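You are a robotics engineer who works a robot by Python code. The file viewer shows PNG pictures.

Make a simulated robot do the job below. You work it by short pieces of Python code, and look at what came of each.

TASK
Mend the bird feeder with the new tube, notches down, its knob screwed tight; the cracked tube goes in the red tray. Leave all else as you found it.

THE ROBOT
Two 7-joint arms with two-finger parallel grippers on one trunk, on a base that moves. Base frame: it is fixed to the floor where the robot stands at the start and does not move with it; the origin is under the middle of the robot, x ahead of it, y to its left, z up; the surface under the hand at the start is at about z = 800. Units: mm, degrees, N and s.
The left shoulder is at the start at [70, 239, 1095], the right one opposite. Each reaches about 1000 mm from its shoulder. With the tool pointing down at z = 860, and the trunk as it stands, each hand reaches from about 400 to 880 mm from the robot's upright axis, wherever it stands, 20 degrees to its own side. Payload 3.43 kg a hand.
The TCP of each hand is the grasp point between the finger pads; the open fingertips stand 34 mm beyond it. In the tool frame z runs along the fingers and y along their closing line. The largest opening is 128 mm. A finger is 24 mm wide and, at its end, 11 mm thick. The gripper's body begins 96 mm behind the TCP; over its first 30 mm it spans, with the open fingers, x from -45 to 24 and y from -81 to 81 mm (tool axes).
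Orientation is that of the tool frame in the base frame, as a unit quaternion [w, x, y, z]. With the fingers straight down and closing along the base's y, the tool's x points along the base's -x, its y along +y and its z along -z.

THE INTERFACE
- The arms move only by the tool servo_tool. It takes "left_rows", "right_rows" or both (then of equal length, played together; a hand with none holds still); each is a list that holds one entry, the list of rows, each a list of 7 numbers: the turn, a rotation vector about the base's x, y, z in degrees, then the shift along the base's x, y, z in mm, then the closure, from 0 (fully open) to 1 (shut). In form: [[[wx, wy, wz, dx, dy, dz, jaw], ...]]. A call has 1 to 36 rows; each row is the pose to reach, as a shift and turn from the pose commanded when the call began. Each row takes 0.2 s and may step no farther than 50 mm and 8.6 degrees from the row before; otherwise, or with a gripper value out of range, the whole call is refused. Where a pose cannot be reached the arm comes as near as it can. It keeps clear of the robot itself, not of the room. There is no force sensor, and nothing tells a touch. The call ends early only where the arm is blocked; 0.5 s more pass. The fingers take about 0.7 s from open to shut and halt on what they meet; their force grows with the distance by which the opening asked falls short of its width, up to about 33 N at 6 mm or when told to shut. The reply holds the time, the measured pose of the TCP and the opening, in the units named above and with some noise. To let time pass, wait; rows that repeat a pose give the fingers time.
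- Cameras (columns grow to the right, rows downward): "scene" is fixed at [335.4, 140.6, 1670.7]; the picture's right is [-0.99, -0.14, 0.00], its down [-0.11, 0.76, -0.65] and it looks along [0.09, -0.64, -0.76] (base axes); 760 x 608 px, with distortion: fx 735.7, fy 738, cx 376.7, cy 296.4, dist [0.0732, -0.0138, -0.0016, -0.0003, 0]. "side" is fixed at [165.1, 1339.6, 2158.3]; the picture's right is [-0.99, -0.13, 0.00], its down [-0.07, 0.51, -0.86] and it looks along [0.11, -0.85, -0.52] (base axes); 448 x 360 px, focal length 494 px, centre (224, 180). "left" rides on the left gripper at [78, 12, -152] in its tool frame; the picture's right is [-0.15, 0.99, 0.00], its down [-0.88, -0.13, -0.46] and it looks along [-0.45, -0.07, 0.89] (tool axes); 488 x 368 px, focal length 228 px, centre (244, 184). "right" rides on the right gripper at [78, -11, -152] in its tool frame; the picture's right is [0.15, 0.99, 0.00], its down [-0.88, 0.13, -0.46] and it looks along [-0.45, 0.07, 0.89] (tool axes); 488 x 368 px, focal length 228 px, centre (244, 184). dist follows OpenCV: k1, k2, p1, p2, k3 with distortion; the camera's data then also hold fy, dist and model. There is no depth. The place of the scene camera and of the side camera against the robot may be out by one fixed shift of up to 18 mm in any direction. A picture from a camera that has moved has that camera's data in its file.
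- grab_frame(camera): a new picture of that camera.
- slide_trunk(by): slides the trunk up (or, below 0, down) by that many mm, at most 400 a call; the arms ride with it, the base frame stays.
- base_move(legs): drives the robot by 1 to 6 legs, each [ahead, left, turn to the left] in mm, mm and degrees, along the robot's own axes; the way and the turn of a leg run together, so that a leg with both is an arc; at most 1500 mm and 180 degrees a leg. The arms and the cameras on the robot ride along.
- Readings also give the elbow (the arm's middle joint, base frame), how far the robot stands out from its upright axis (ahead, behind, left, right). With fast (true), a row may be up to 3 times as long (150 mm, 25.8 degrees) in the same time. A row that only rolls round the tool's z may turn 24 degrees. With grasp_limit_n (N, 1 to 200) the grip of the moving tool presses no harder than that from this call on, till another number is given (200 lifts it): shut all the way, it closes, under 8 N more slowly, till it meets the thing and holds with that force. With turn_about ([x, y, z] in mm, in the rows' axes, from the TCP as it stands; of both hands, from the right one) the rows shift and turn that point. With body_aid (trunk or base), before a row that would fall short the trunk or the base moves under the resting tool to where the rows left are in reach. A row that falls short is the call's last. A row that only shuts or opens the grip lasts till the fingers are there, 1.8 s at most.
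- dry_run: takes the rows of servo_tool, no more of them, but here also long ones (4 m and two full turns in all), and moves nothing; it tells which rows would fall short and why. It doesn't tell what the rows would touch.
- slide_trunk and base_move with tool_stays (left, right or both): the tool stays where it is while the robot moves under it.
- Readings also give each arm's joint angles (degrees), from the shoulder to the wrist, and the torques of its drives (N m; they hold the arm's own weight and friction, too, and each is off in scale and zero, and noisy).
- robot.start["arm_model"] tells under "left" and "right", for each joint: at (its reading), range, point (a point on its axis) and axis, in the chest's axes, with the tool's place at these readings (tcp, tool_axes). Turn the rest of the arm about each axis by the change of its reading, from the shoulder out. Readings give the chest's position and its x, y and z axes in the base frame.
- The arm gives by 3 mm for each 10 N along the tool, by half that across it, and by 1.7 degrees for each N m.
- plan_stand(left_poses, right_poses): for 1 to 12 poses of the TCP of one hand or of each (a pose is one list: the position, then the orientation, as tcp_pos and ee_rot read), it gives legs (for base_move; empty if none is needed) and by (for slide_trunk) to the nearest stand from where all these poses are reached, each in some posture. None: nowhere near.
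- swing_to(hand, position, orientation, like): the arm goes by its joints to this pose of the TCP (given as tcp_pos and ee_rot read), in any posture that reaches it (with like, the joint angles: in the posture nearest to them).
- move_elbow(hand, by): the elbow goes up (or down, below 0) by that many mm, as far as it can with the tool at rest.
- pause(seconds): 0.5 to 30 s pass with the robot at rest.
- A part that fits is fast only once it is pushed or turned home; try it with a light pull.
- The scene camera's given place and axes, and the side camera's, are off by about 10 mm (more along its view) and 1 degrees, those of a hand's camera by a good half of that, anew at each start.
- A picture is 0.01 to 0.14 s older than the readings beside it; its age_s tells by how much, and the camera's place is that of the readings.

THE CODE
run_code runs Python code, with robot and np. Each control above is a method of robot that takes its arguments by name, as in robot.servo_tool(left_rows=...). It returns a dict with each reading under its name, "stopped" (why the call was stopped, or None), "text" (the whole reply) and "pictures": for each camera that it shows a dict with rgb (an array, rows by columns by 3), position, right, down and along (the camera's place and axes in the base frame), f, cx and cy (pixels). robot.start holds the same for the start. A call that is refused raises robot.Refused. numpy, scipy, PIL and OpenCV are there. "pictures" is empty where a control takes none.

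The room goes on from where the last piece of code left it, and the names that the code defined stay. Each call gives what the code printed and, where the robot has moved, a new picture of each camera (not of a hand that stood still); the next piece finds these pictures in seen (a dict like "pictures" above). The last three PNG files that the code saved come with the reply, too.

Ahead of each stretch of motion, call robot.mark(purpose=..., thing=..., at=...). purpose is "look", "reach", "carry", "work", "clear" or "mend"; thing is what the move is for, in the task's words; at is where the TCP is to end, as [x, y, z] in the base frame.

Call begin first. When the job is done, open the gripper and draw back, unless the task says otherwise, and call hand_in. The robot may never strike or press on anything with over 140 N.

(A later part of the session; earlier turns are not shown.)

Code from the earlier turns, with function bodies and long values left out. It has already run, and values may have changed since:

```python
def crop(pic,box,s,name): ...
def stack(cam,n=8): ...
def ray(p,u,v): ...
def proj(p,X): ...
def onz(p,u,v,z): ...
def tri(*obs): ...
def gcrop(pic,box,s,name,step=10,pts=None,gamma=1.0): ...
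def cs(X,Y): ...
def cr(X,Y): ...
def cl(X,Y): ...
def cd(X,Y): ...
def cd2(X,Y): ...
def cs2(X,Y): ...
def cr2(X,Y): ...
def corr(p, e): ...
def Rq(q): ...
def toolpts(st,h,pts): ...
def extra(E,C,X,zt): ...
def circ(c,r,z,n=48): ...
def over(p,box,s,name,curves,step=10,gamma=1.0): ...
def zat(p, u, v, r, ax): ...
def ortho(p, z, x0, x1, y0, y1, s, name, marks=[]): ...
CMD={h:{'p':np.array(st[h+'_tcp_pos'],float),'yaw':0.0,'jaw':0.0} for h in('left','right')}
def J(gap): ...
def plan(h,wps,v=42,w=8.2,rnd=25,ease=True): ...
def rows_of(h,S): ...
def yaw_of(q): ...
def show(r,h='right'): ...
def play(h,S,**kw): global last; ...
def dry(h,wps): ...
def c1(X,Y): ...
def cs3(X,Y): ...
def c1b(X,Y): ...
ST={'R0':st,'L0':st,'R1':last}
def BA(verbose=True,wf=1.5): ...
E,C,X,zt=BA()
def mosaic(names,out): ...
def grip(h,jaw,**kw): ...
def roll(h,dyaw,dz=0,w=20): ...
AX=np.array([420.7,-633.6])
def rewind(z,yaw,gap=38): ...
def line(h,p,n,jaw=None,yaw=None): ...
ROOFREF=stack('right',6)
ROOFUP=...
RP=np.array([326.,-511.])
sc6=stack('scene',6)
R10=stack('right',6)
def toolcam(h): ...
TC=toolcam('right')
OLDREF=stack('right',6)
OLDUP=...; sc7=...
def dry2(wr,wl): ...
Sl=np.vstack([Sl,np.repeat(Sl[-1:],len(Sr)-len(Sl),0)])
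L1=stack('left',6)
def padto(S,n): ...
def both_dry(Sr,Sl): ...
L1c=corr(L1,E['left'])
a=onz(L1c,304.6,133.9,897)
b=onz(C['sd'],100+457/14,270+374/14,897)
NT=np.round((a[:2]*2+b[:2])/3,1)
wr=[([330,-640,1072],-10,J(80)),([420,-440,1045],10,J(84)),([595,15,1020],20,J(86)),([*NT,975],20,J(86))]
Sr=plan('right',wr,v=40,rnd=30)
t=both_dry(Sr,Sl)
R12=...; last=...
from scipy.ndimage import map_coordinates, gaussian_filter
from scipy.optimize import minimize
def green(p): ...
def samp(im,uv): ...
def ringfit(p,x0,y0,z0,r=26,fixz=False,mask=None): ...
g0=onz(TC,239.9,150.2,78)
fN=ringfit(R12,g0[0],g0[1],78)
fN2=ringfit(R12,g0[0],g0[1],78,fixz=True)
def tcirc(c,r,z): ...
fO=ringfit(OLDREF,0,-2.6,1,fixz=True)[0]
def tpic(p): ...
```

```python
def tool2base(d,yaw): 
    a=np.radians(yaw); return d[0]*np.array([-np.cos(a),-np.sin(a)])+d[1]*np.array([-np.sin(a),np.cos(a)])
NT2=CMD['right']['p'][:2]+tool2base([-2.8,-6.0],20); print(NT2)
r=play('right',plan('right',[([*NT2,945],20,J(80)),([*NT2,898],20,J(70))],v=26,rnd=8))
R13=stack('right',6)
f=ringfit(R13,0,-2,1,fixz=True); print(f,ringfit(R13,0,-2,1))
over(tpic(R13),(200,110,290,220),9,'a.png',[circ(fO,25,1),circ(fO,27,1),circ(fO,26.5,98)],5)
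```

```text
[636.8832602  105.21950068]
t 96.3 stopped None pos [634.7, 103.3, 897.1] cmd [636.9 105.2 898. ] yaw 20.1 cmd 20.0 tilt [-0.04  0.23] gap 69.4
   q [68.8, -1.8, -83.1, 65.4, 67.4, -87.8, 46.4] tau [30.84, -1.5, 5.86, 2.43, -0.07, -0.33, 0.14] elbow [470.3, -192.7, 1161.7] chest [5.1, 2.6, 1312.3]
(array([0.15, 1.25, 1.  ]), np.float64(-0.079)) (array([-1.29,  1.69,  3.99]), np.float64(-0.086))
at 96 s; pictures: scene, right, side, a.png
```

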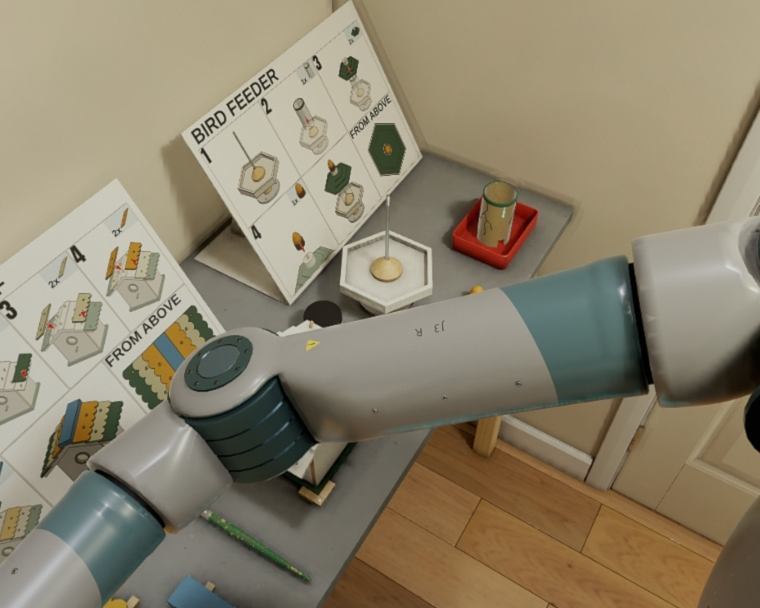

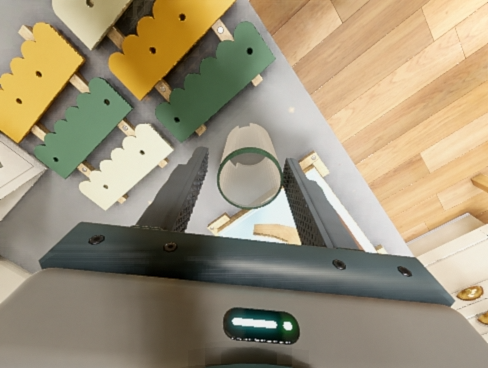

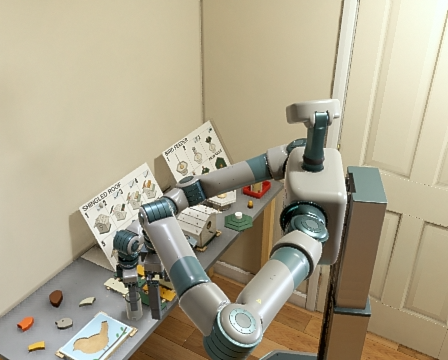

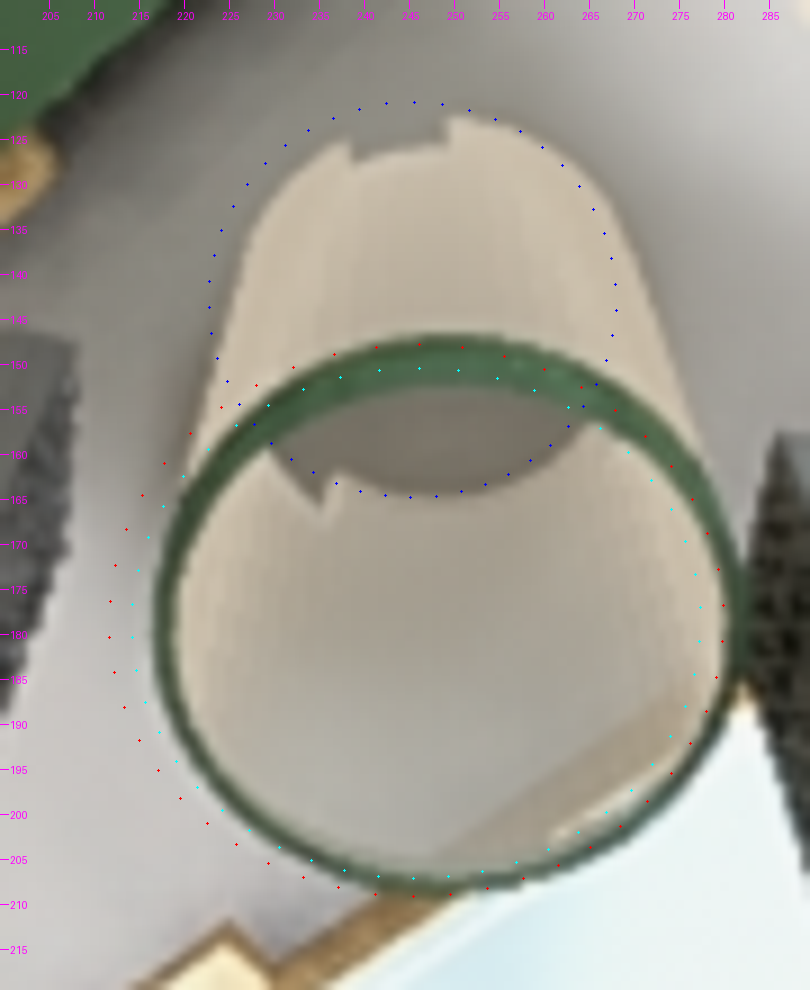

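```python
NT3=CMD['right']['p'][:2]+tool2base([-0.5,2.8],20)
r=play('right',np.array([np.r_[NT3,898,20,J(64)],np.r_[NT3,898,20,J(60)]]))
r=grip('right',1.0,grasp_limit_n=16)
R14=stack('right',6)
print(ringfit(R14,0,-2,1,fixz=True),ringfit(R14,0,-2,1))
over(tpic(R14),(200,110,290,220),9,'a.png',[circ(fO,25,1),circ(fO,27,1),circ(fO,26.5,98)],5)
wr=[([*NT3,960],20,1),([600,20,1080],16,1),([490,-300,1122],8,1),([425,-600,1128],0,1),([421,-633.3,1122],0,1)]
Sr=plan('right',wr,v=38,rnd=26); print(len(Sr),robot.dry_run(right_rows=[rows_of('right',Sr)])['text'])
print(dry('right',wr+[([421,-633.3,950],0,1),([421,-633.3,1060],0,1),([326,-511,1000],0,1),([326,-511,864],0,1),([326,-511,1090],0,1),([421,-633.3,1106],0,1),([421,-633.3,1016],0,1)])['text'])
```

```text
t 97.7 stopped None pos [636.2, 106.1, 897.1] cmd [636.4 108.  898. ] yaw 20.1 cmd 20.0 tilt [0.23 0.04] gap 59.6
   q [68.8, -2.2, -82.9, 64.9, 67.6, -87.8, 46.1] tau [31.6, -3.01, 6.96, 2.28, 0.06, -0.22, 0.08] elbow [471.4, -191.9, 1162.9] chest [5.1, 2.7, 1312.3]
t 98.4 stopped None pos [636.2, 106.1, 897.3] cmd [636.4 108.  898. ] yaw 20.0 cmd 20.0 tilt [-0.11 -0.02] gap 54.1
   q [68.8, -2.0, -83.0, 65.4, 67.2, -87.7, 46.4] tau [31.3, -2.02, 6.71, 1.77, 0.22, -0.41, 0.17] elbow [468.2, -193.8, 1160.9] chest [5.0, 2.7, 1312.3]
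(array([ 1. , -1.9,  1. ]), np.float64(-0.073)) (array([-0.05, -1.89,  3.27]), np.float64(-0.076))
26 every row is in reach
every row is in reach
every row is in reach
at 98 s; pictures: scene, right, side, a.png
```

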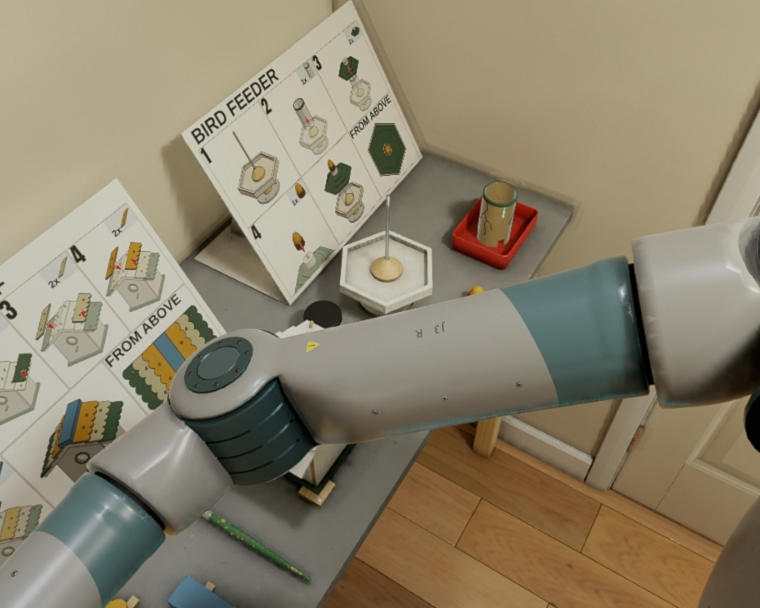

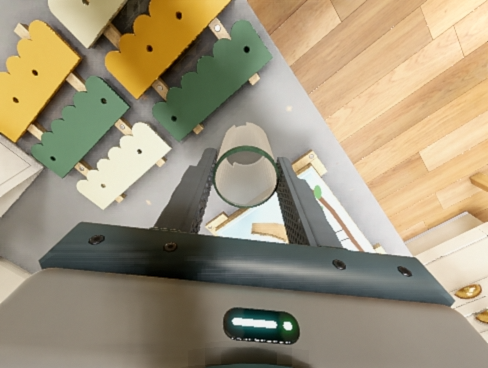

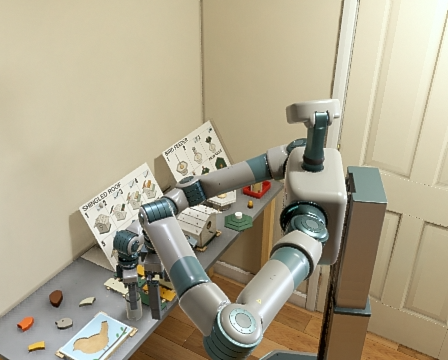

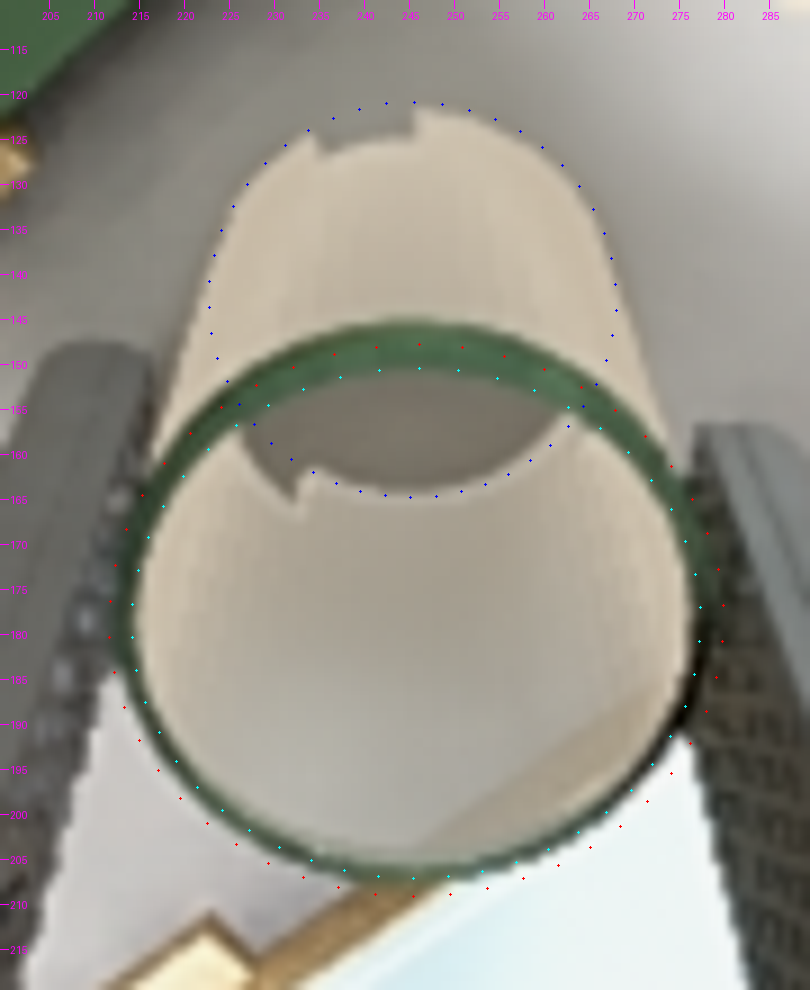

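```python
robot.mark(purpose='carry',thing='new tube',at=[421,-633.3,953])
r=play('right',Sr)
R15=stack('right',6); sc8=stack('scene',8)
print(ringfit(R15,0,-2,1,fixz=True))
gcrop(R15,(190,70,300,220),7,'a.png',10,gamma=.9)
gcrop(OLDUP,(190,70,300,220),7,'b.png',10,gamma=.9); mosaic(['a.png','b.png'],'a.png')
gcrop(sc8,(330,100,450,320),5,'b.png',10,gamma=.8); gcrop(sc7,(330,100,450,320),5,'c.png',10,gamma=.8); mosaic(['b.png','c.png'],'b.png')
import os; os.remove('c.png')
```

```text
t 104.9 stopped None pos [421.4, -633.7, 1123.0] cmd [ 421.  -633.3 1122. ] yaw 0.0 cmd 0.0 tilt [ 0.23 -0.23] gap 54.1
   q [78.3, 92.5, -71.6, 103.8, 92.3, -96.5, 11.4] tau [10.99, 7.58, 8.17, -0.13, 0.22, -0.12, 0.18] elbow [84.5, -673.4, 1321.1] chest [3.3, -1.3, 1314.2]
(array([ 0.68, -1.81,  1.  ]), np.float64(-0.053))
at 105 s; pictures: scene, right, side, a.png, b.png
```

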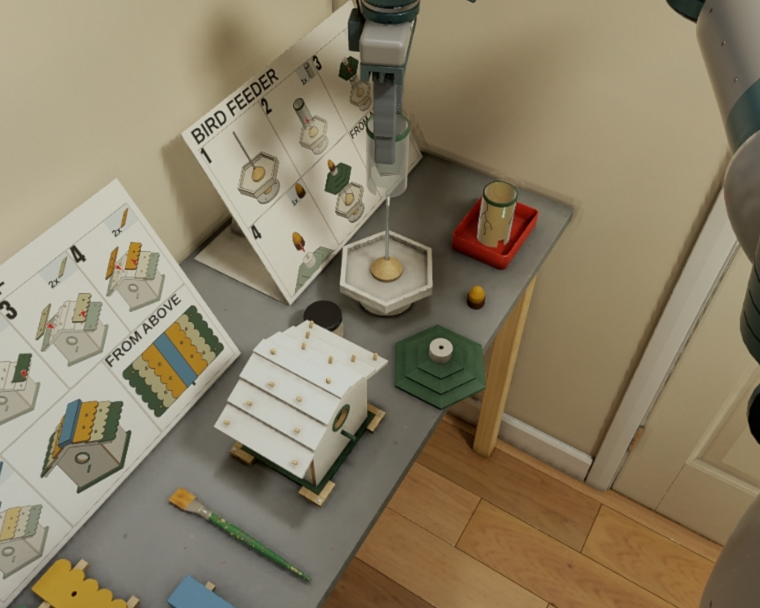

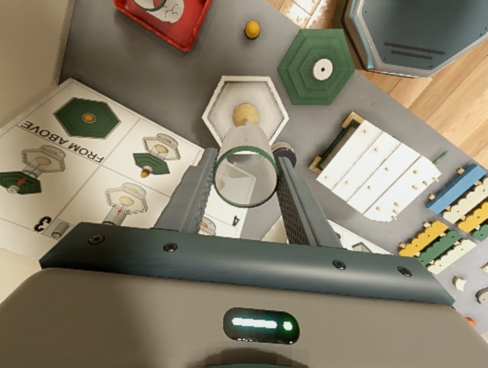

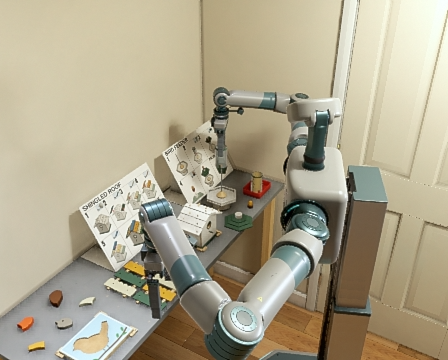

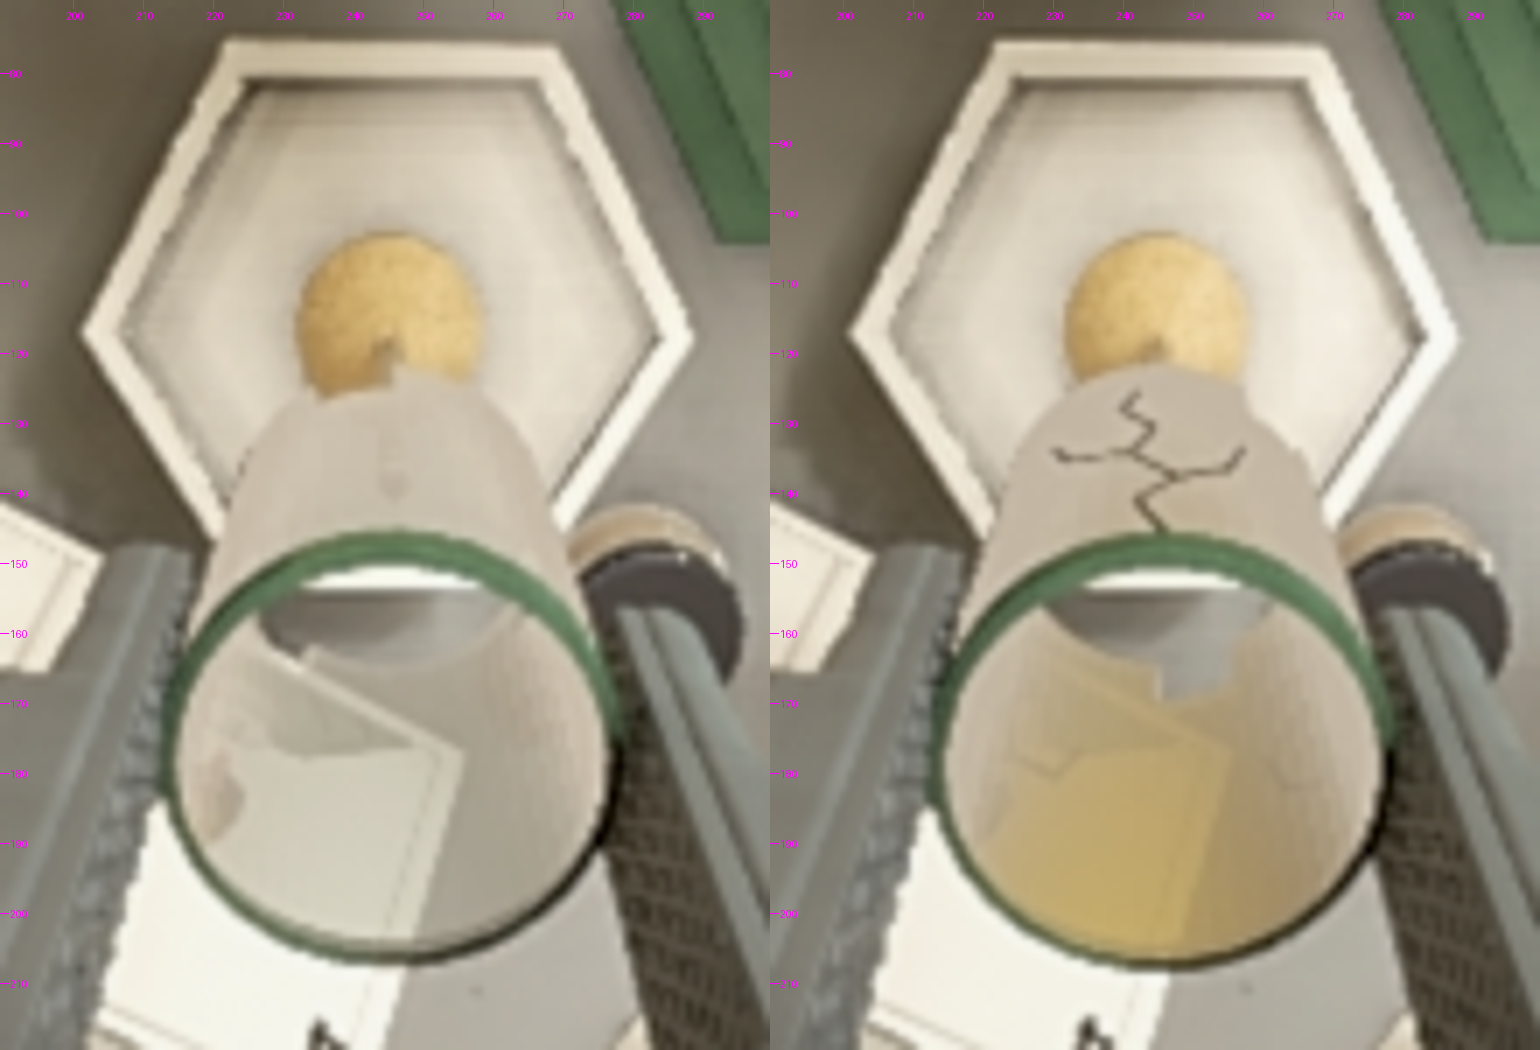

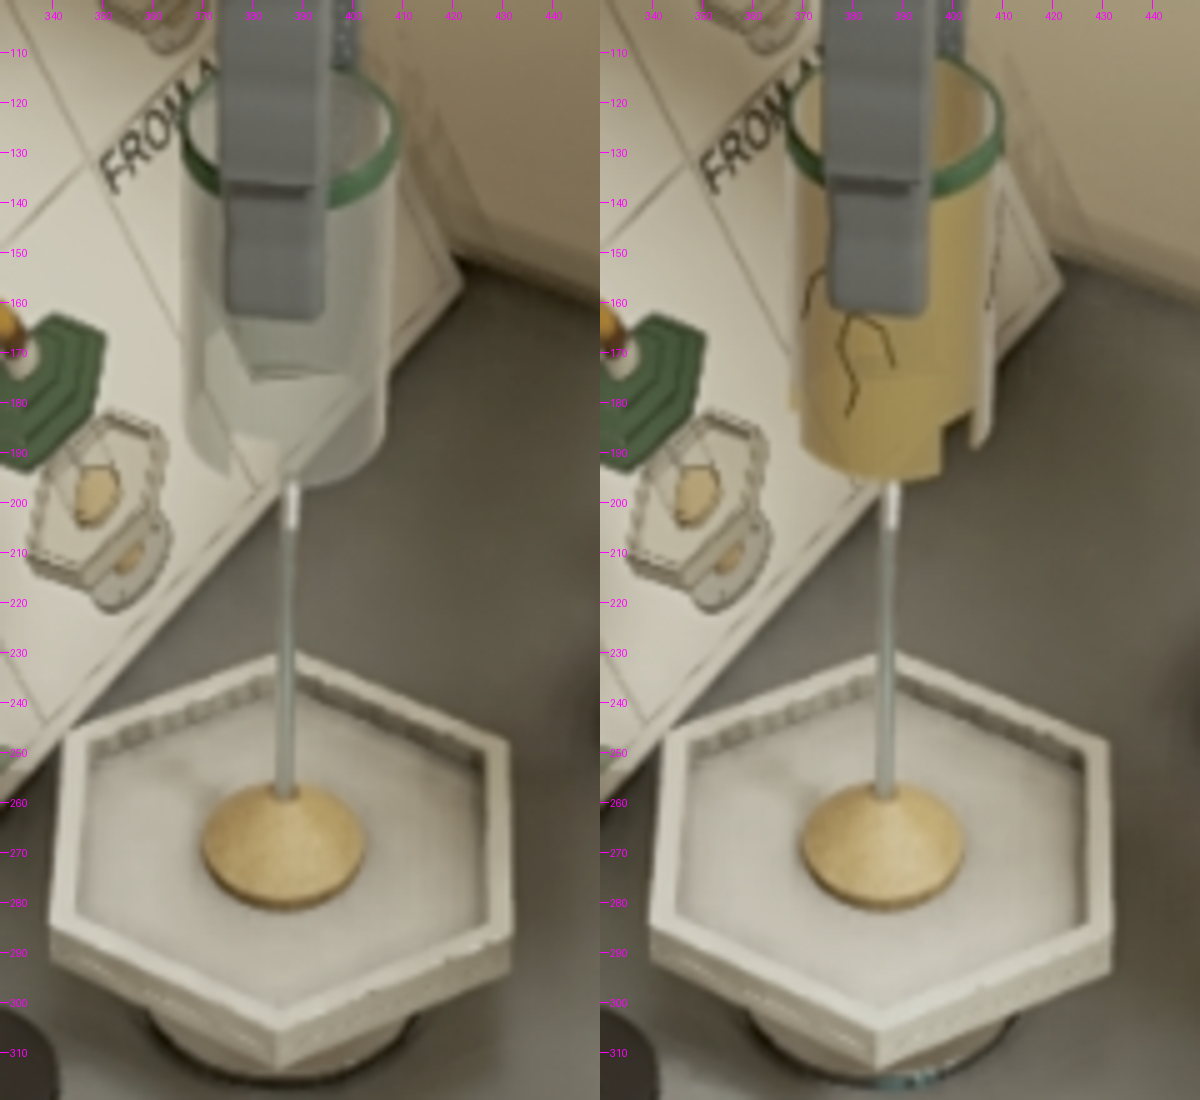

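```python
TG2=np.array([420.4,-633.3])
S=np.array([np.r_[TG2,z,0,1] for z in (1114,1098,1076,1050,1024,1000,982,972,968)])
print(robot.dry_run(right_rows=[rows_of('right',S)])['text'])
r=play('right',S)
R16=stack('right',6); sc9=stack('scene',8)
gcrop(R16,(170,70,320,240),5,'a.png',10,gamma=.9)
gcrop(OLDREF,(170,70,320,240),5,'b.png',10,gamma=.9); mosaic(['a.png','b.png'],'a.png')
q=dict(C['sc']); q['rgb']=sc9['rgb']
over(q,(355,200,420,300),10,'b.png',[circ(AX,26.5,870),circ(AX,23.5,858)],5,gamma=.8)
```

```text
every row is in reach
t 107.0 stopped None pos [419.3, -632.2, 969.0] cmd [ 420.4 -633.3  968. ] yaw 0.0 cmd 0.0 tilt [ 0.34 -0.23] gap 54.1
   q [64.4, 90.7, -81.8, 102.0, 86.8, -73.0, 11.7] tau [11.77, 16.84, 9.34, 0.63, 0.08, -0.19, 0.3] elbow [97.6, -669.1, 1308.8] chest [3.3, -1.4, 1314.2]
at 107 s; pictures: scene, right, side, a.png, b.png
```

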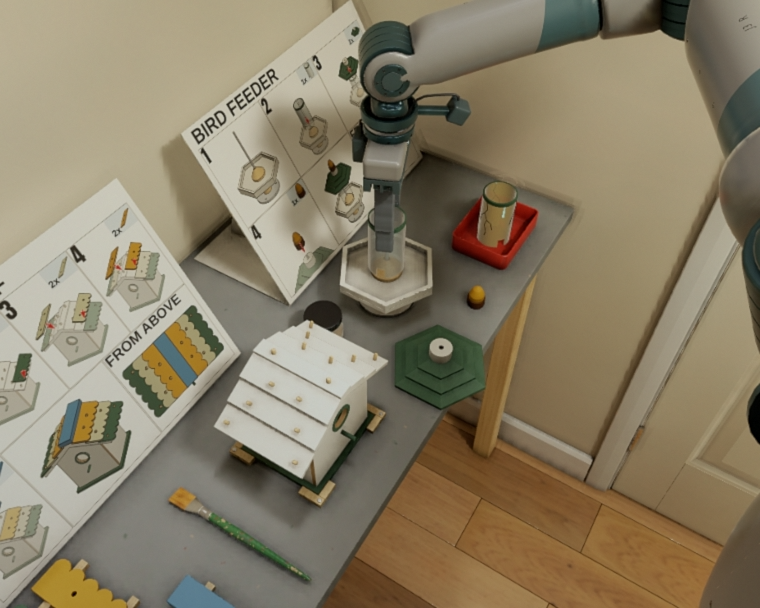

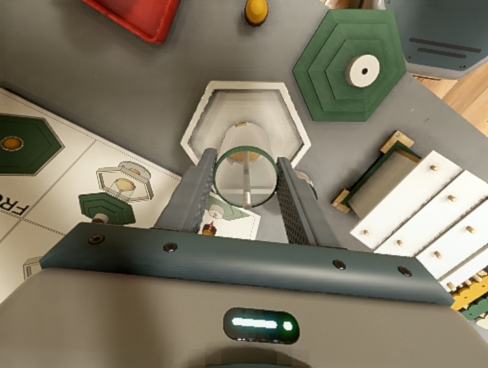

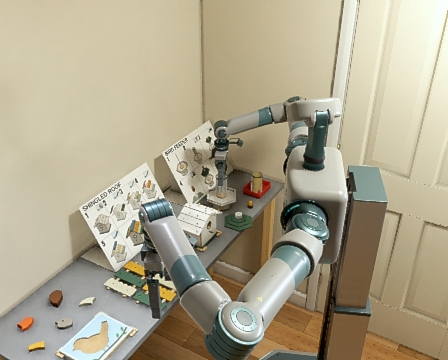

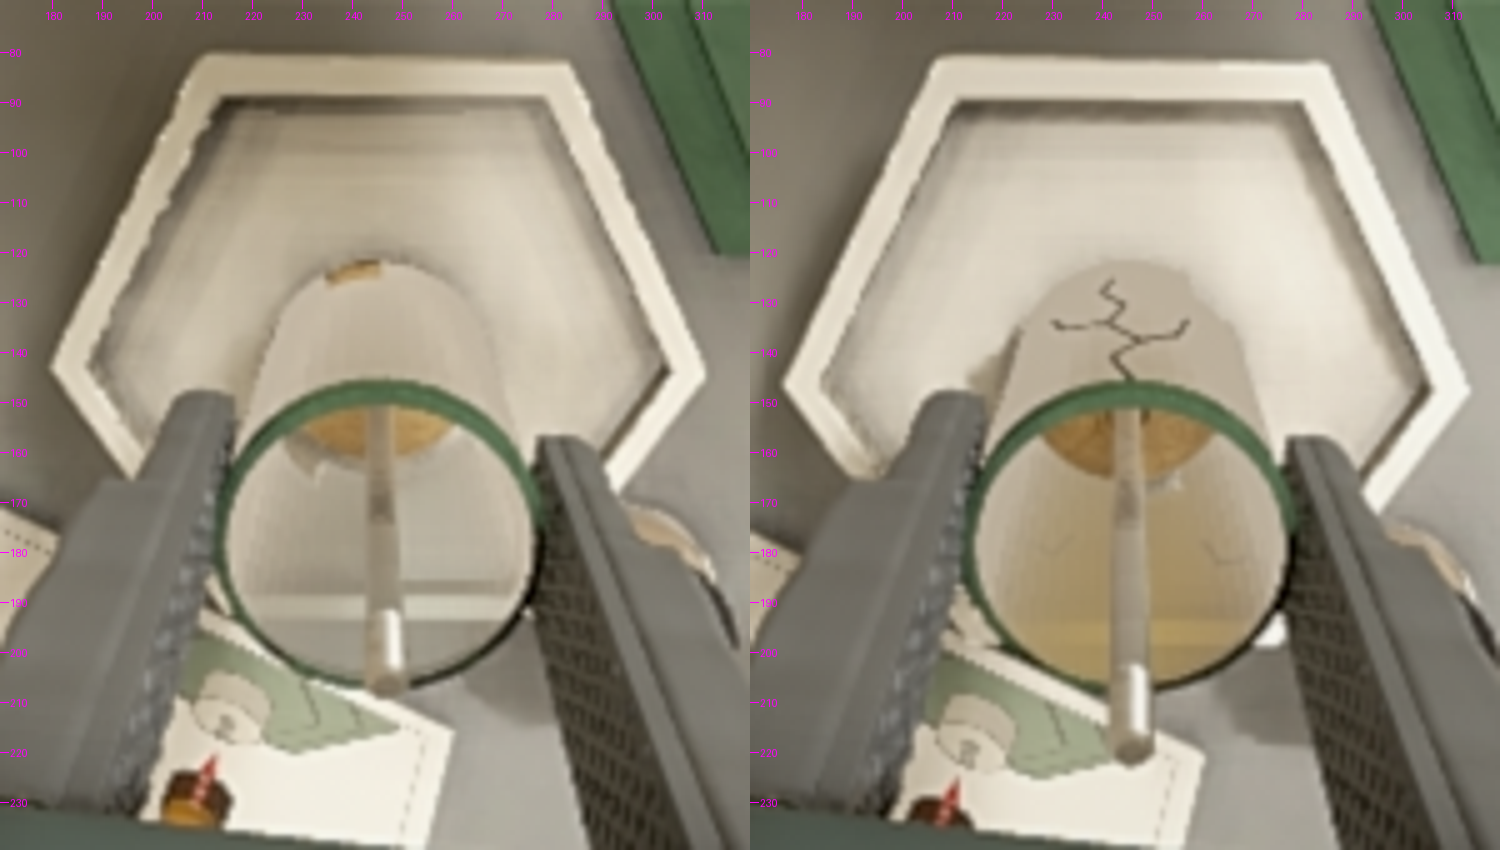

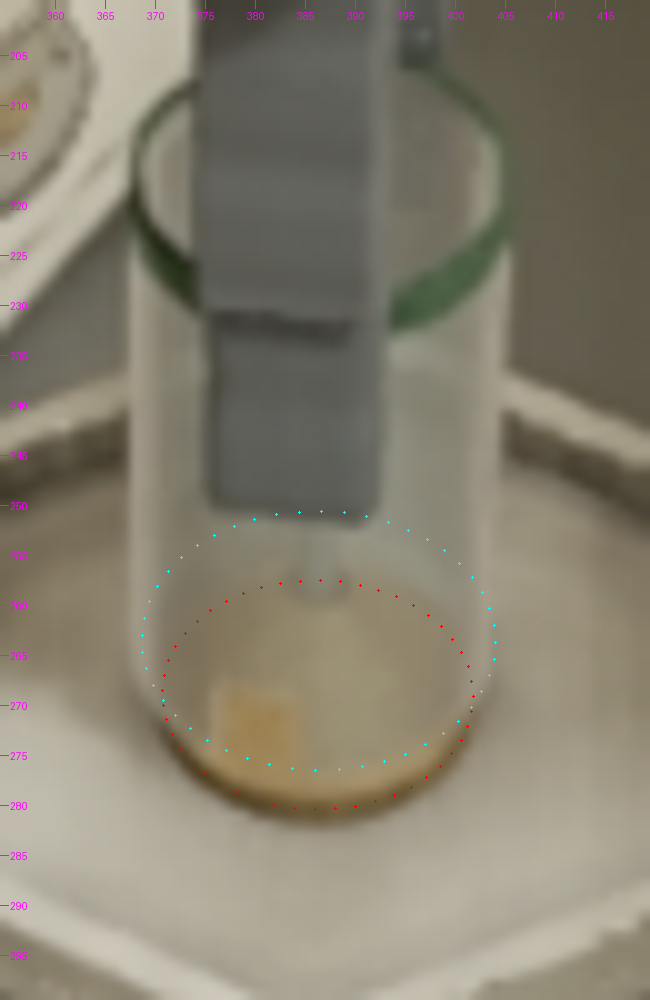

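```python
r=play('right',line('right',[420.6,-633.4,950.5],5))
R17=stack('right',6); sc10=stack('scene',8)
gcrop(R17,(170,70,320,240),5,'a.png',10,gamma=.9)
gcrop(OLDREF,(170,70,320,240),5,'b.png',10,gamma=.9); mosaic(['a.png','b.png'],'a.png')
gcrop(sc10,(355,200,420,300),10,'b.png',5,gamma=.8); gcrop(sc6,(355,200,420,300),10,'c.png',5,gamma=.8); mosaic(['b.png','c.png'],'b.png'); os.remove('c.png')
```

```text
t 108.3 stopped None pos [419.2, -633.4, 955.6] cmd [ 420.6 -633.4  950.5] yaw 0.0 cmd 0.0 tilt [ 0.34 -0.11] gap 54.1
   q [63.1, 89.9, -82.5, 101.1, 86.3, -71.2, 11.7] tau [8.06, 15.46, 4.06, -0.28, -0.21, 0.27, 0.18] elbow [101.5, -669.4, 1303.5] chest [2.3, 1.2, 1313.8]
at 108 s; pictures: scene, right, side, a.png, b.png
```

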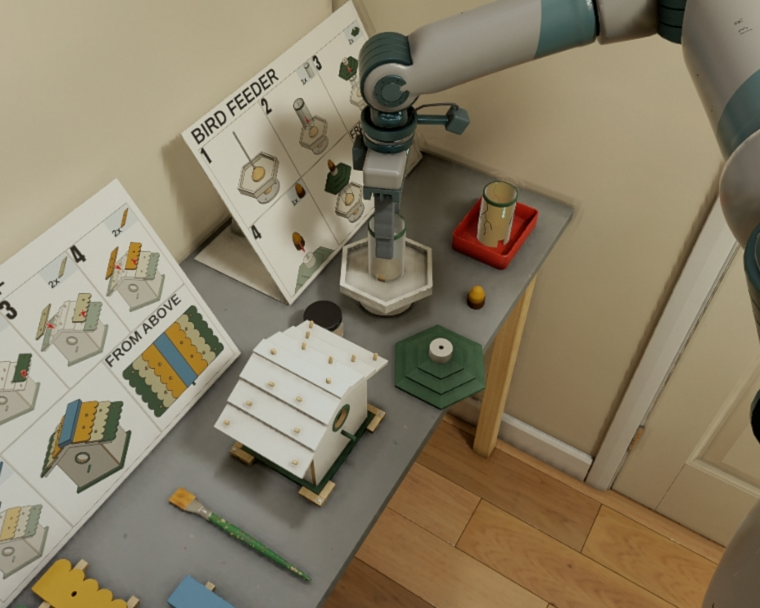

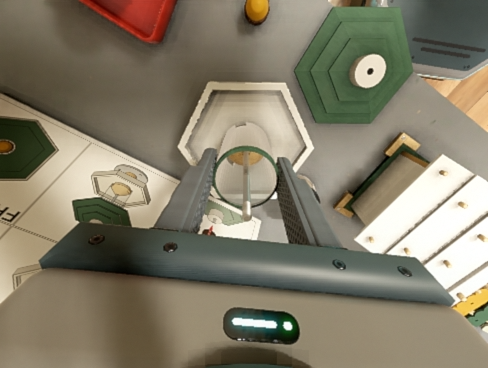

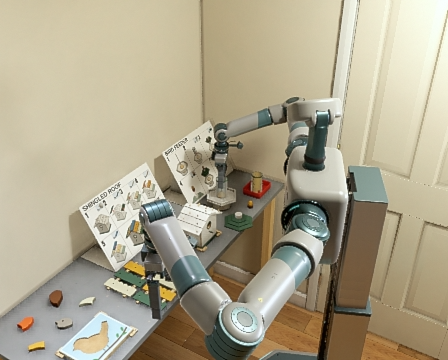

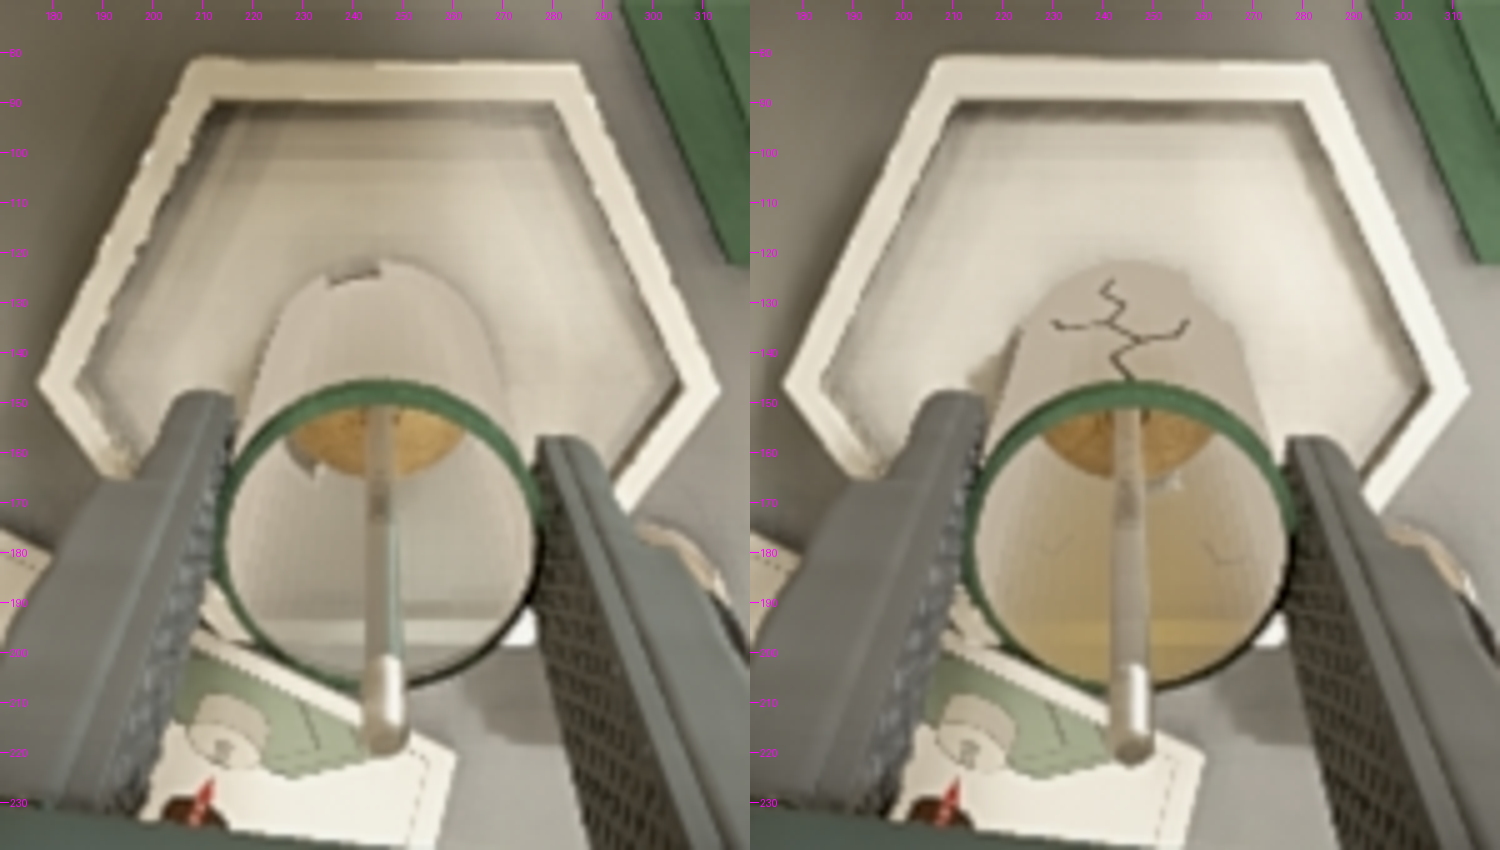

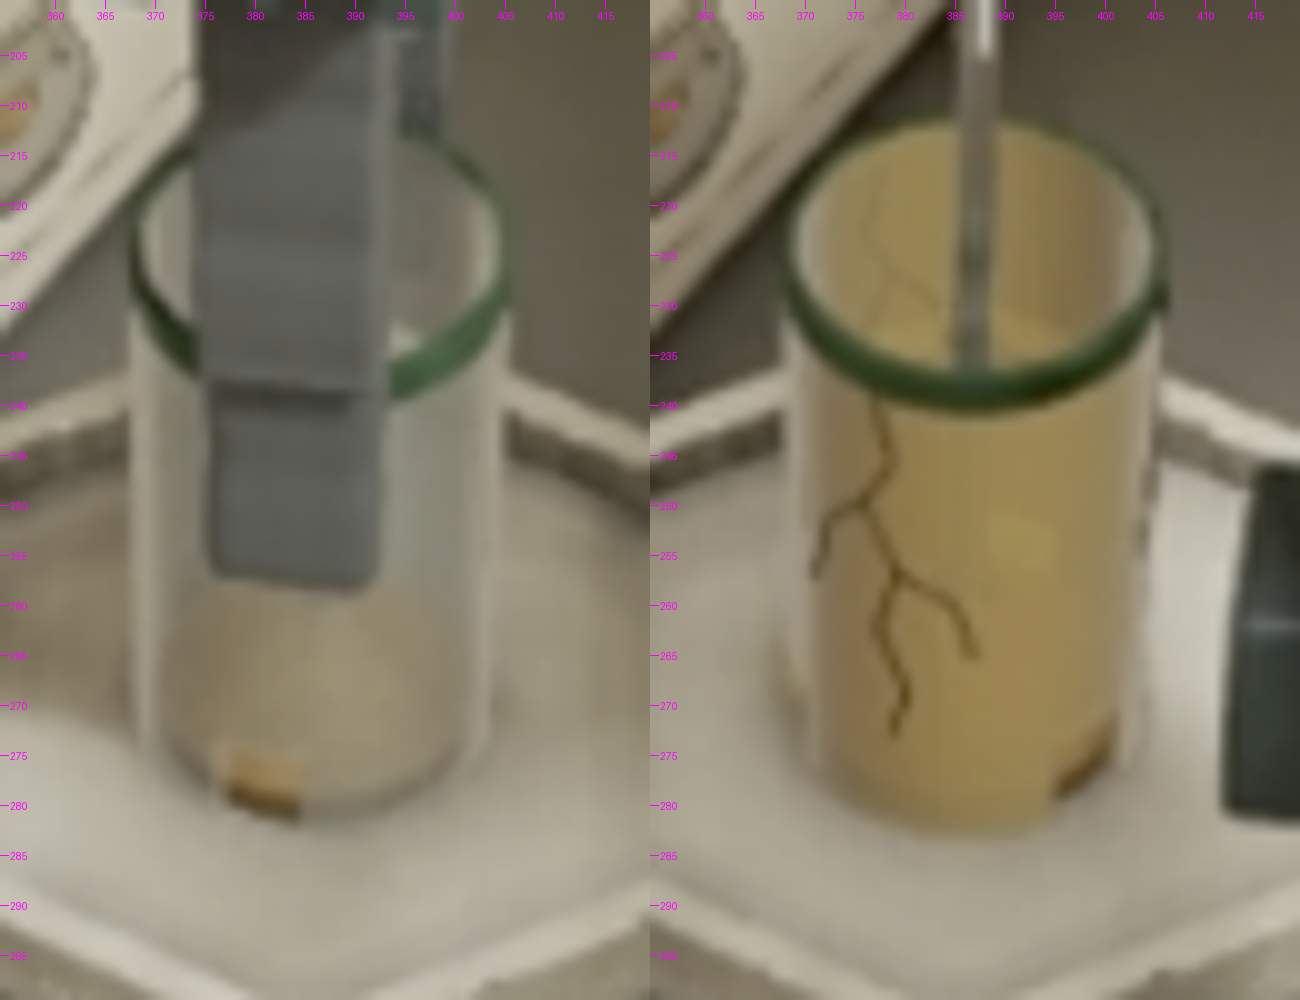

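```python
robot.mark(purpose='clear',thing='new tube',at=[420.6,-633.4,1050])
r=play('right',np.array([np.r_[420.6,-633.4,954,0,J(62)],np.r_[420.6,-633.4,956,0,J(74)]]))
S=plan('right',[([420.6,-633.4,1045],0,J(76)),([400,-607,1058],0,J(70)),([345,-535,1035],0,J(58)),([*RP,960],0,J(54)),([*RP,864.8],0,J(50))],v=38,rnd=16)
t=robot.dry_run(right_rows=[rows_of('right',S)])['text']; print(t)
if t.startswith('every'):
    robot.mark(purpose='reach',thing='roof of the bird feeder',at=[*RP,864.8])
    r=play('right',S)
    R18=stack('right',6); sc11=stack('scene',8)
    gcrop(R18,(215,135,280,205),10,'a.png',5,gamma=.9)
    gcrop(ROOFREF,(215,135,280,205),10,'b.png',5,gamma=.9); mosaic(['a.png','b.png'],'a.png')
    gcrop(sc11,(355,185,420,300),10,'b.png',5,gamma=.8); gcrop(sc6,(355,185,420,300),10,'c.png',5,gamma=.8); mosaic(['b.png','c.png'],'b.png'); os.remove('c.png')
```

```text
t 109.1 stopped None pos [419.6, -633.9, 956.8] cmd [ 420.6 -633.4  956. ] yaw 0.0 cmd 0.0 tilt [ 0.11 -0.11] gap 73.9
   q [63.2, 90.2, -82.3, 101.5, 86.2, -71.2, 11.9] tau [12.15, 17.76, 7.72, 0.31, 0.02, -0.4, 0.15] elbow [100.2, -671.6, 1304.6] chest [3.3, -1.1, 1314.3]
every row is in reach
t 112.3 stopped None pos [324.7, -511.1, 864.2] cmd [ 326.  -511.   864.8] yaw -0.1 cmd 0.0 tilt [ 0.23 -0.34] gap 51.0
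   q [54.4, 90.2, -94.4, 123.3, 65.6, -57.4, 40.3] tau [7.9, 20.06, 5.87, 2.15, 0.1, -0.25, 0.05] elbow [95.1, -668.4, 1295.0] chest [3.3, -1.1, 1314.6]
at 112 s; pictures: scene, right, side, a.png, b.png
```

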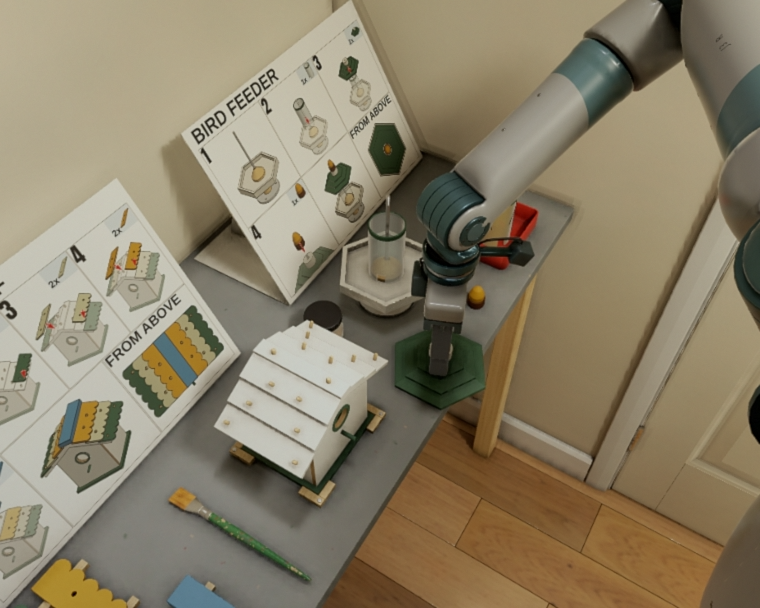

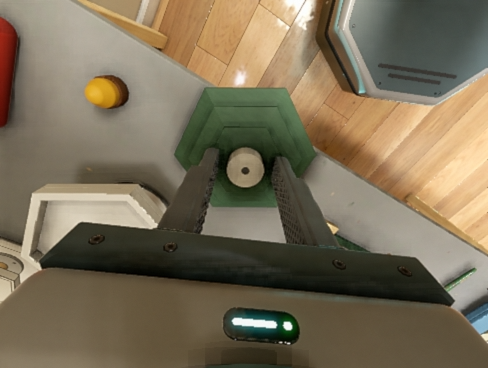

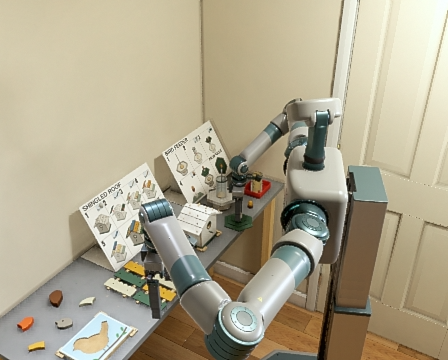

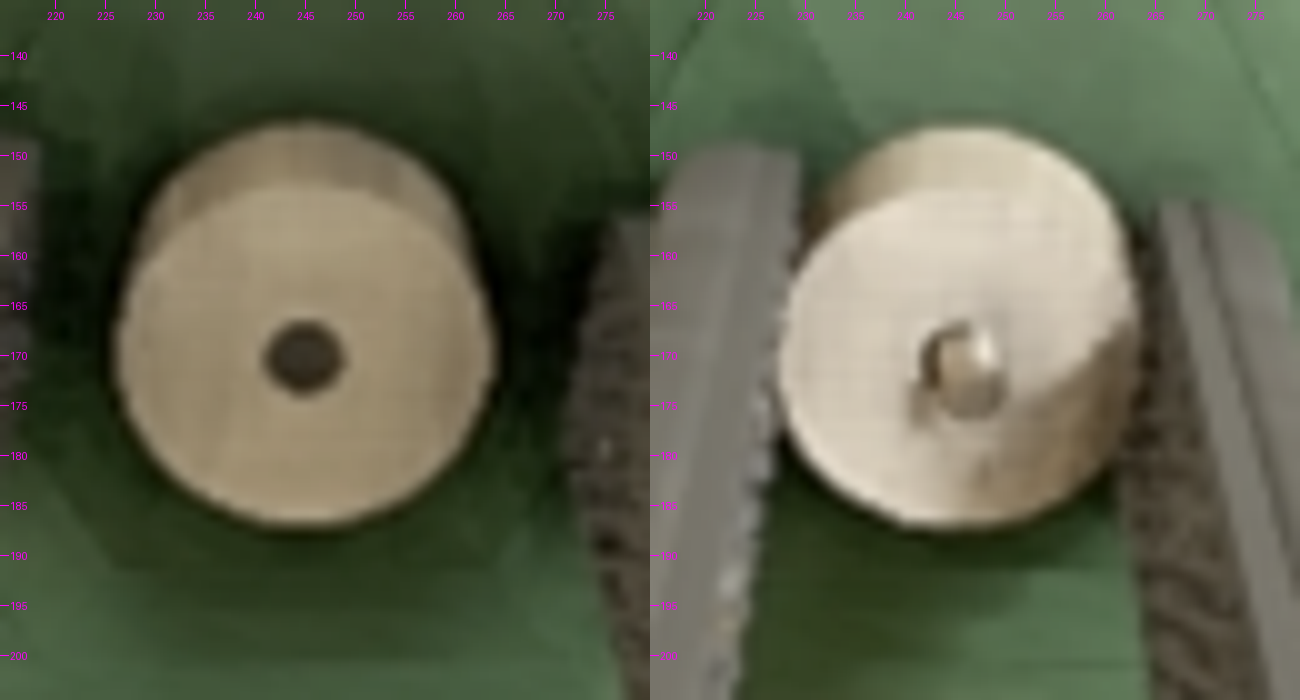

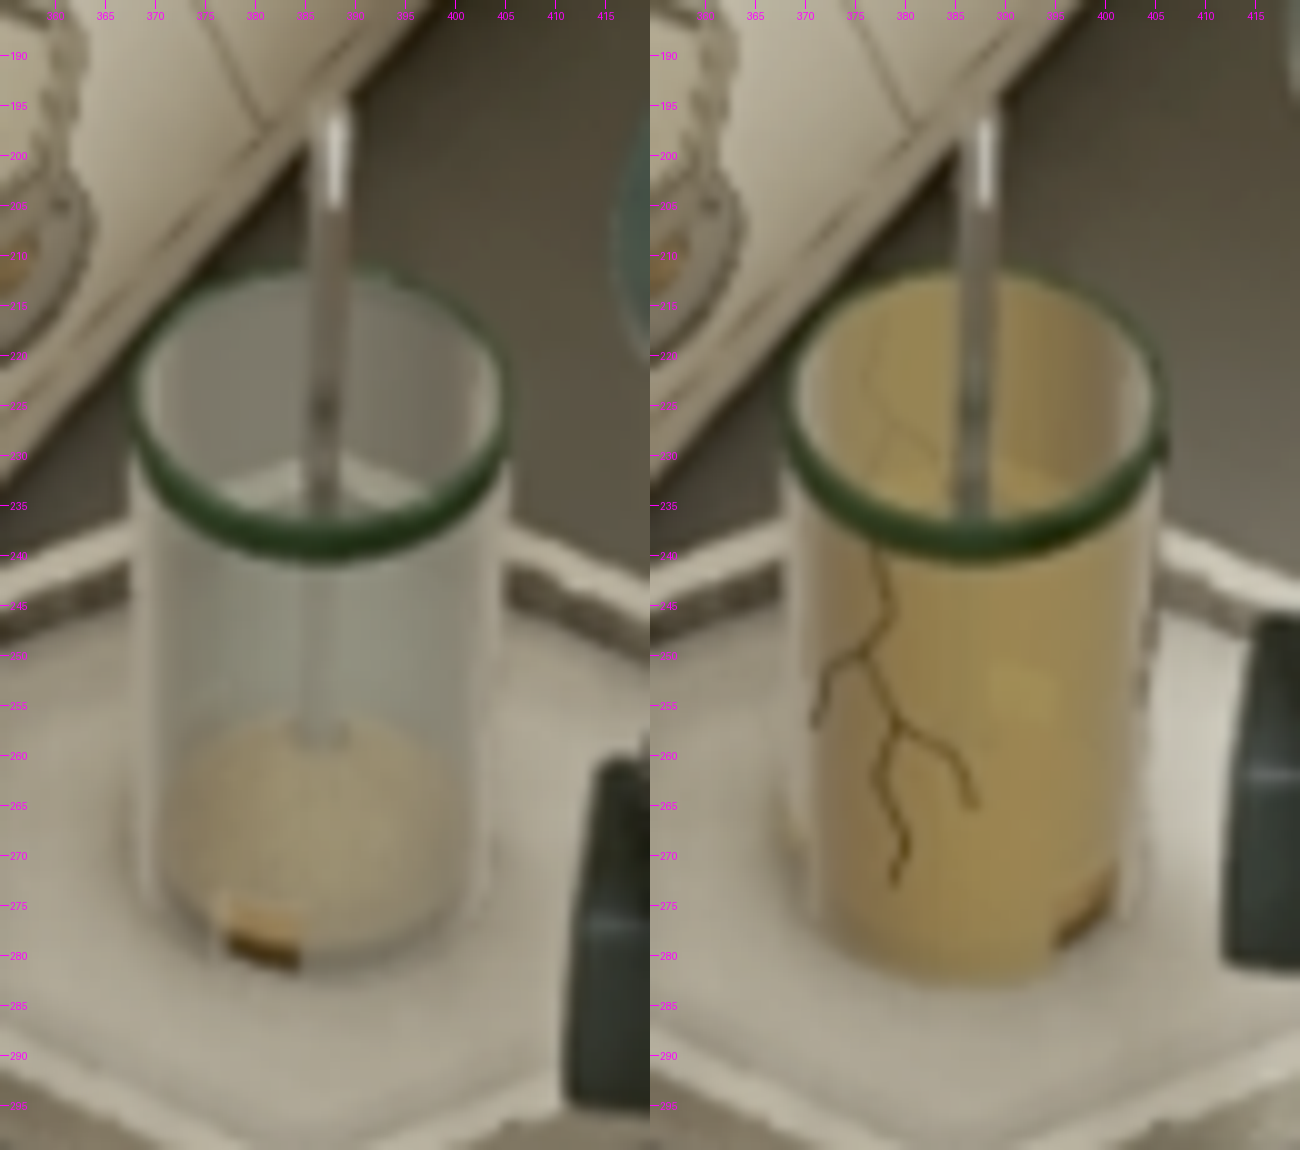

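```python
r=grip('right',1.0,grasp_limit_n=200)
S=plan('right',[([*RP,1020],0,1),([340,-529,1088],0,1),([405,-612,1098],0,1),([420.9,-633.4,1092],0,1),([420.9,-633.4,1078],0,1)],v=32,rnd=14)
S=np.vstack([[np.r_[RP,868,0,1]],S])
t=robot.dry_run(right_rows=[rows_of('right',S)])['text']; print(t)
if t.startswith('every') and 29<r['right_finger_gap']<34:
    robot.mark(purpose='carry',thing='roof of the bird feeder',at=[420.9,-633.4,1018])
    r=play('right',S)
    R19=stack('right',6); sc12=stack('scene',8); ST['R19']=last
    gcrop(R19,(170,60,330,230),4.5,'a.png',10,gamma=.9)
    gcrop(ROOFUP,(170,60,330,230),4.5,'b.png',10,gamma=.9); mosaic(['a.png','b.png'],'a.png')
    gcrop(sc12,(330,120,450,320),6,'b.png',10,gamma=.8)
```

```text
t 113.6 stopped None pos [324.5, -511.5, 864.4] cmd [ 326.  -511.   864.8] yaw 0.1 cmd 0.0 tilt [0.34 0.  ] gap 31.0
   q [54.3, 90.1, -94.3, 123.4, 65.3, -57.7, 40.6] tau [9.15, 21.01, 5.86, 2.8, 0.01, -0.12, 0.13] elbow [95.1, -668.4, 1295.0] chest [3.4, -1.1, 1314.6]
every row is in reach
t 116.9 stopped None pos [421.3, -634.6, 1077.7] cmd [ 420.9 -633.4 1078. ] yaw 0.0 cmd 0.0 tilt [ 0.11 -0.11] gap 31.0
   q [70.5, 93.0, -71.5, 104.4, 90.7, -88.7, 11.6] tau [10.68, 13.46, 8.81, -0.18, -0.04, -0.12, 0.14] elbow [84.4, -668.0, 1326.1] chest [3.1, -1.0, 1316.0]
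at 117 s; pictures: scene, right, side, a.png, b.png
```

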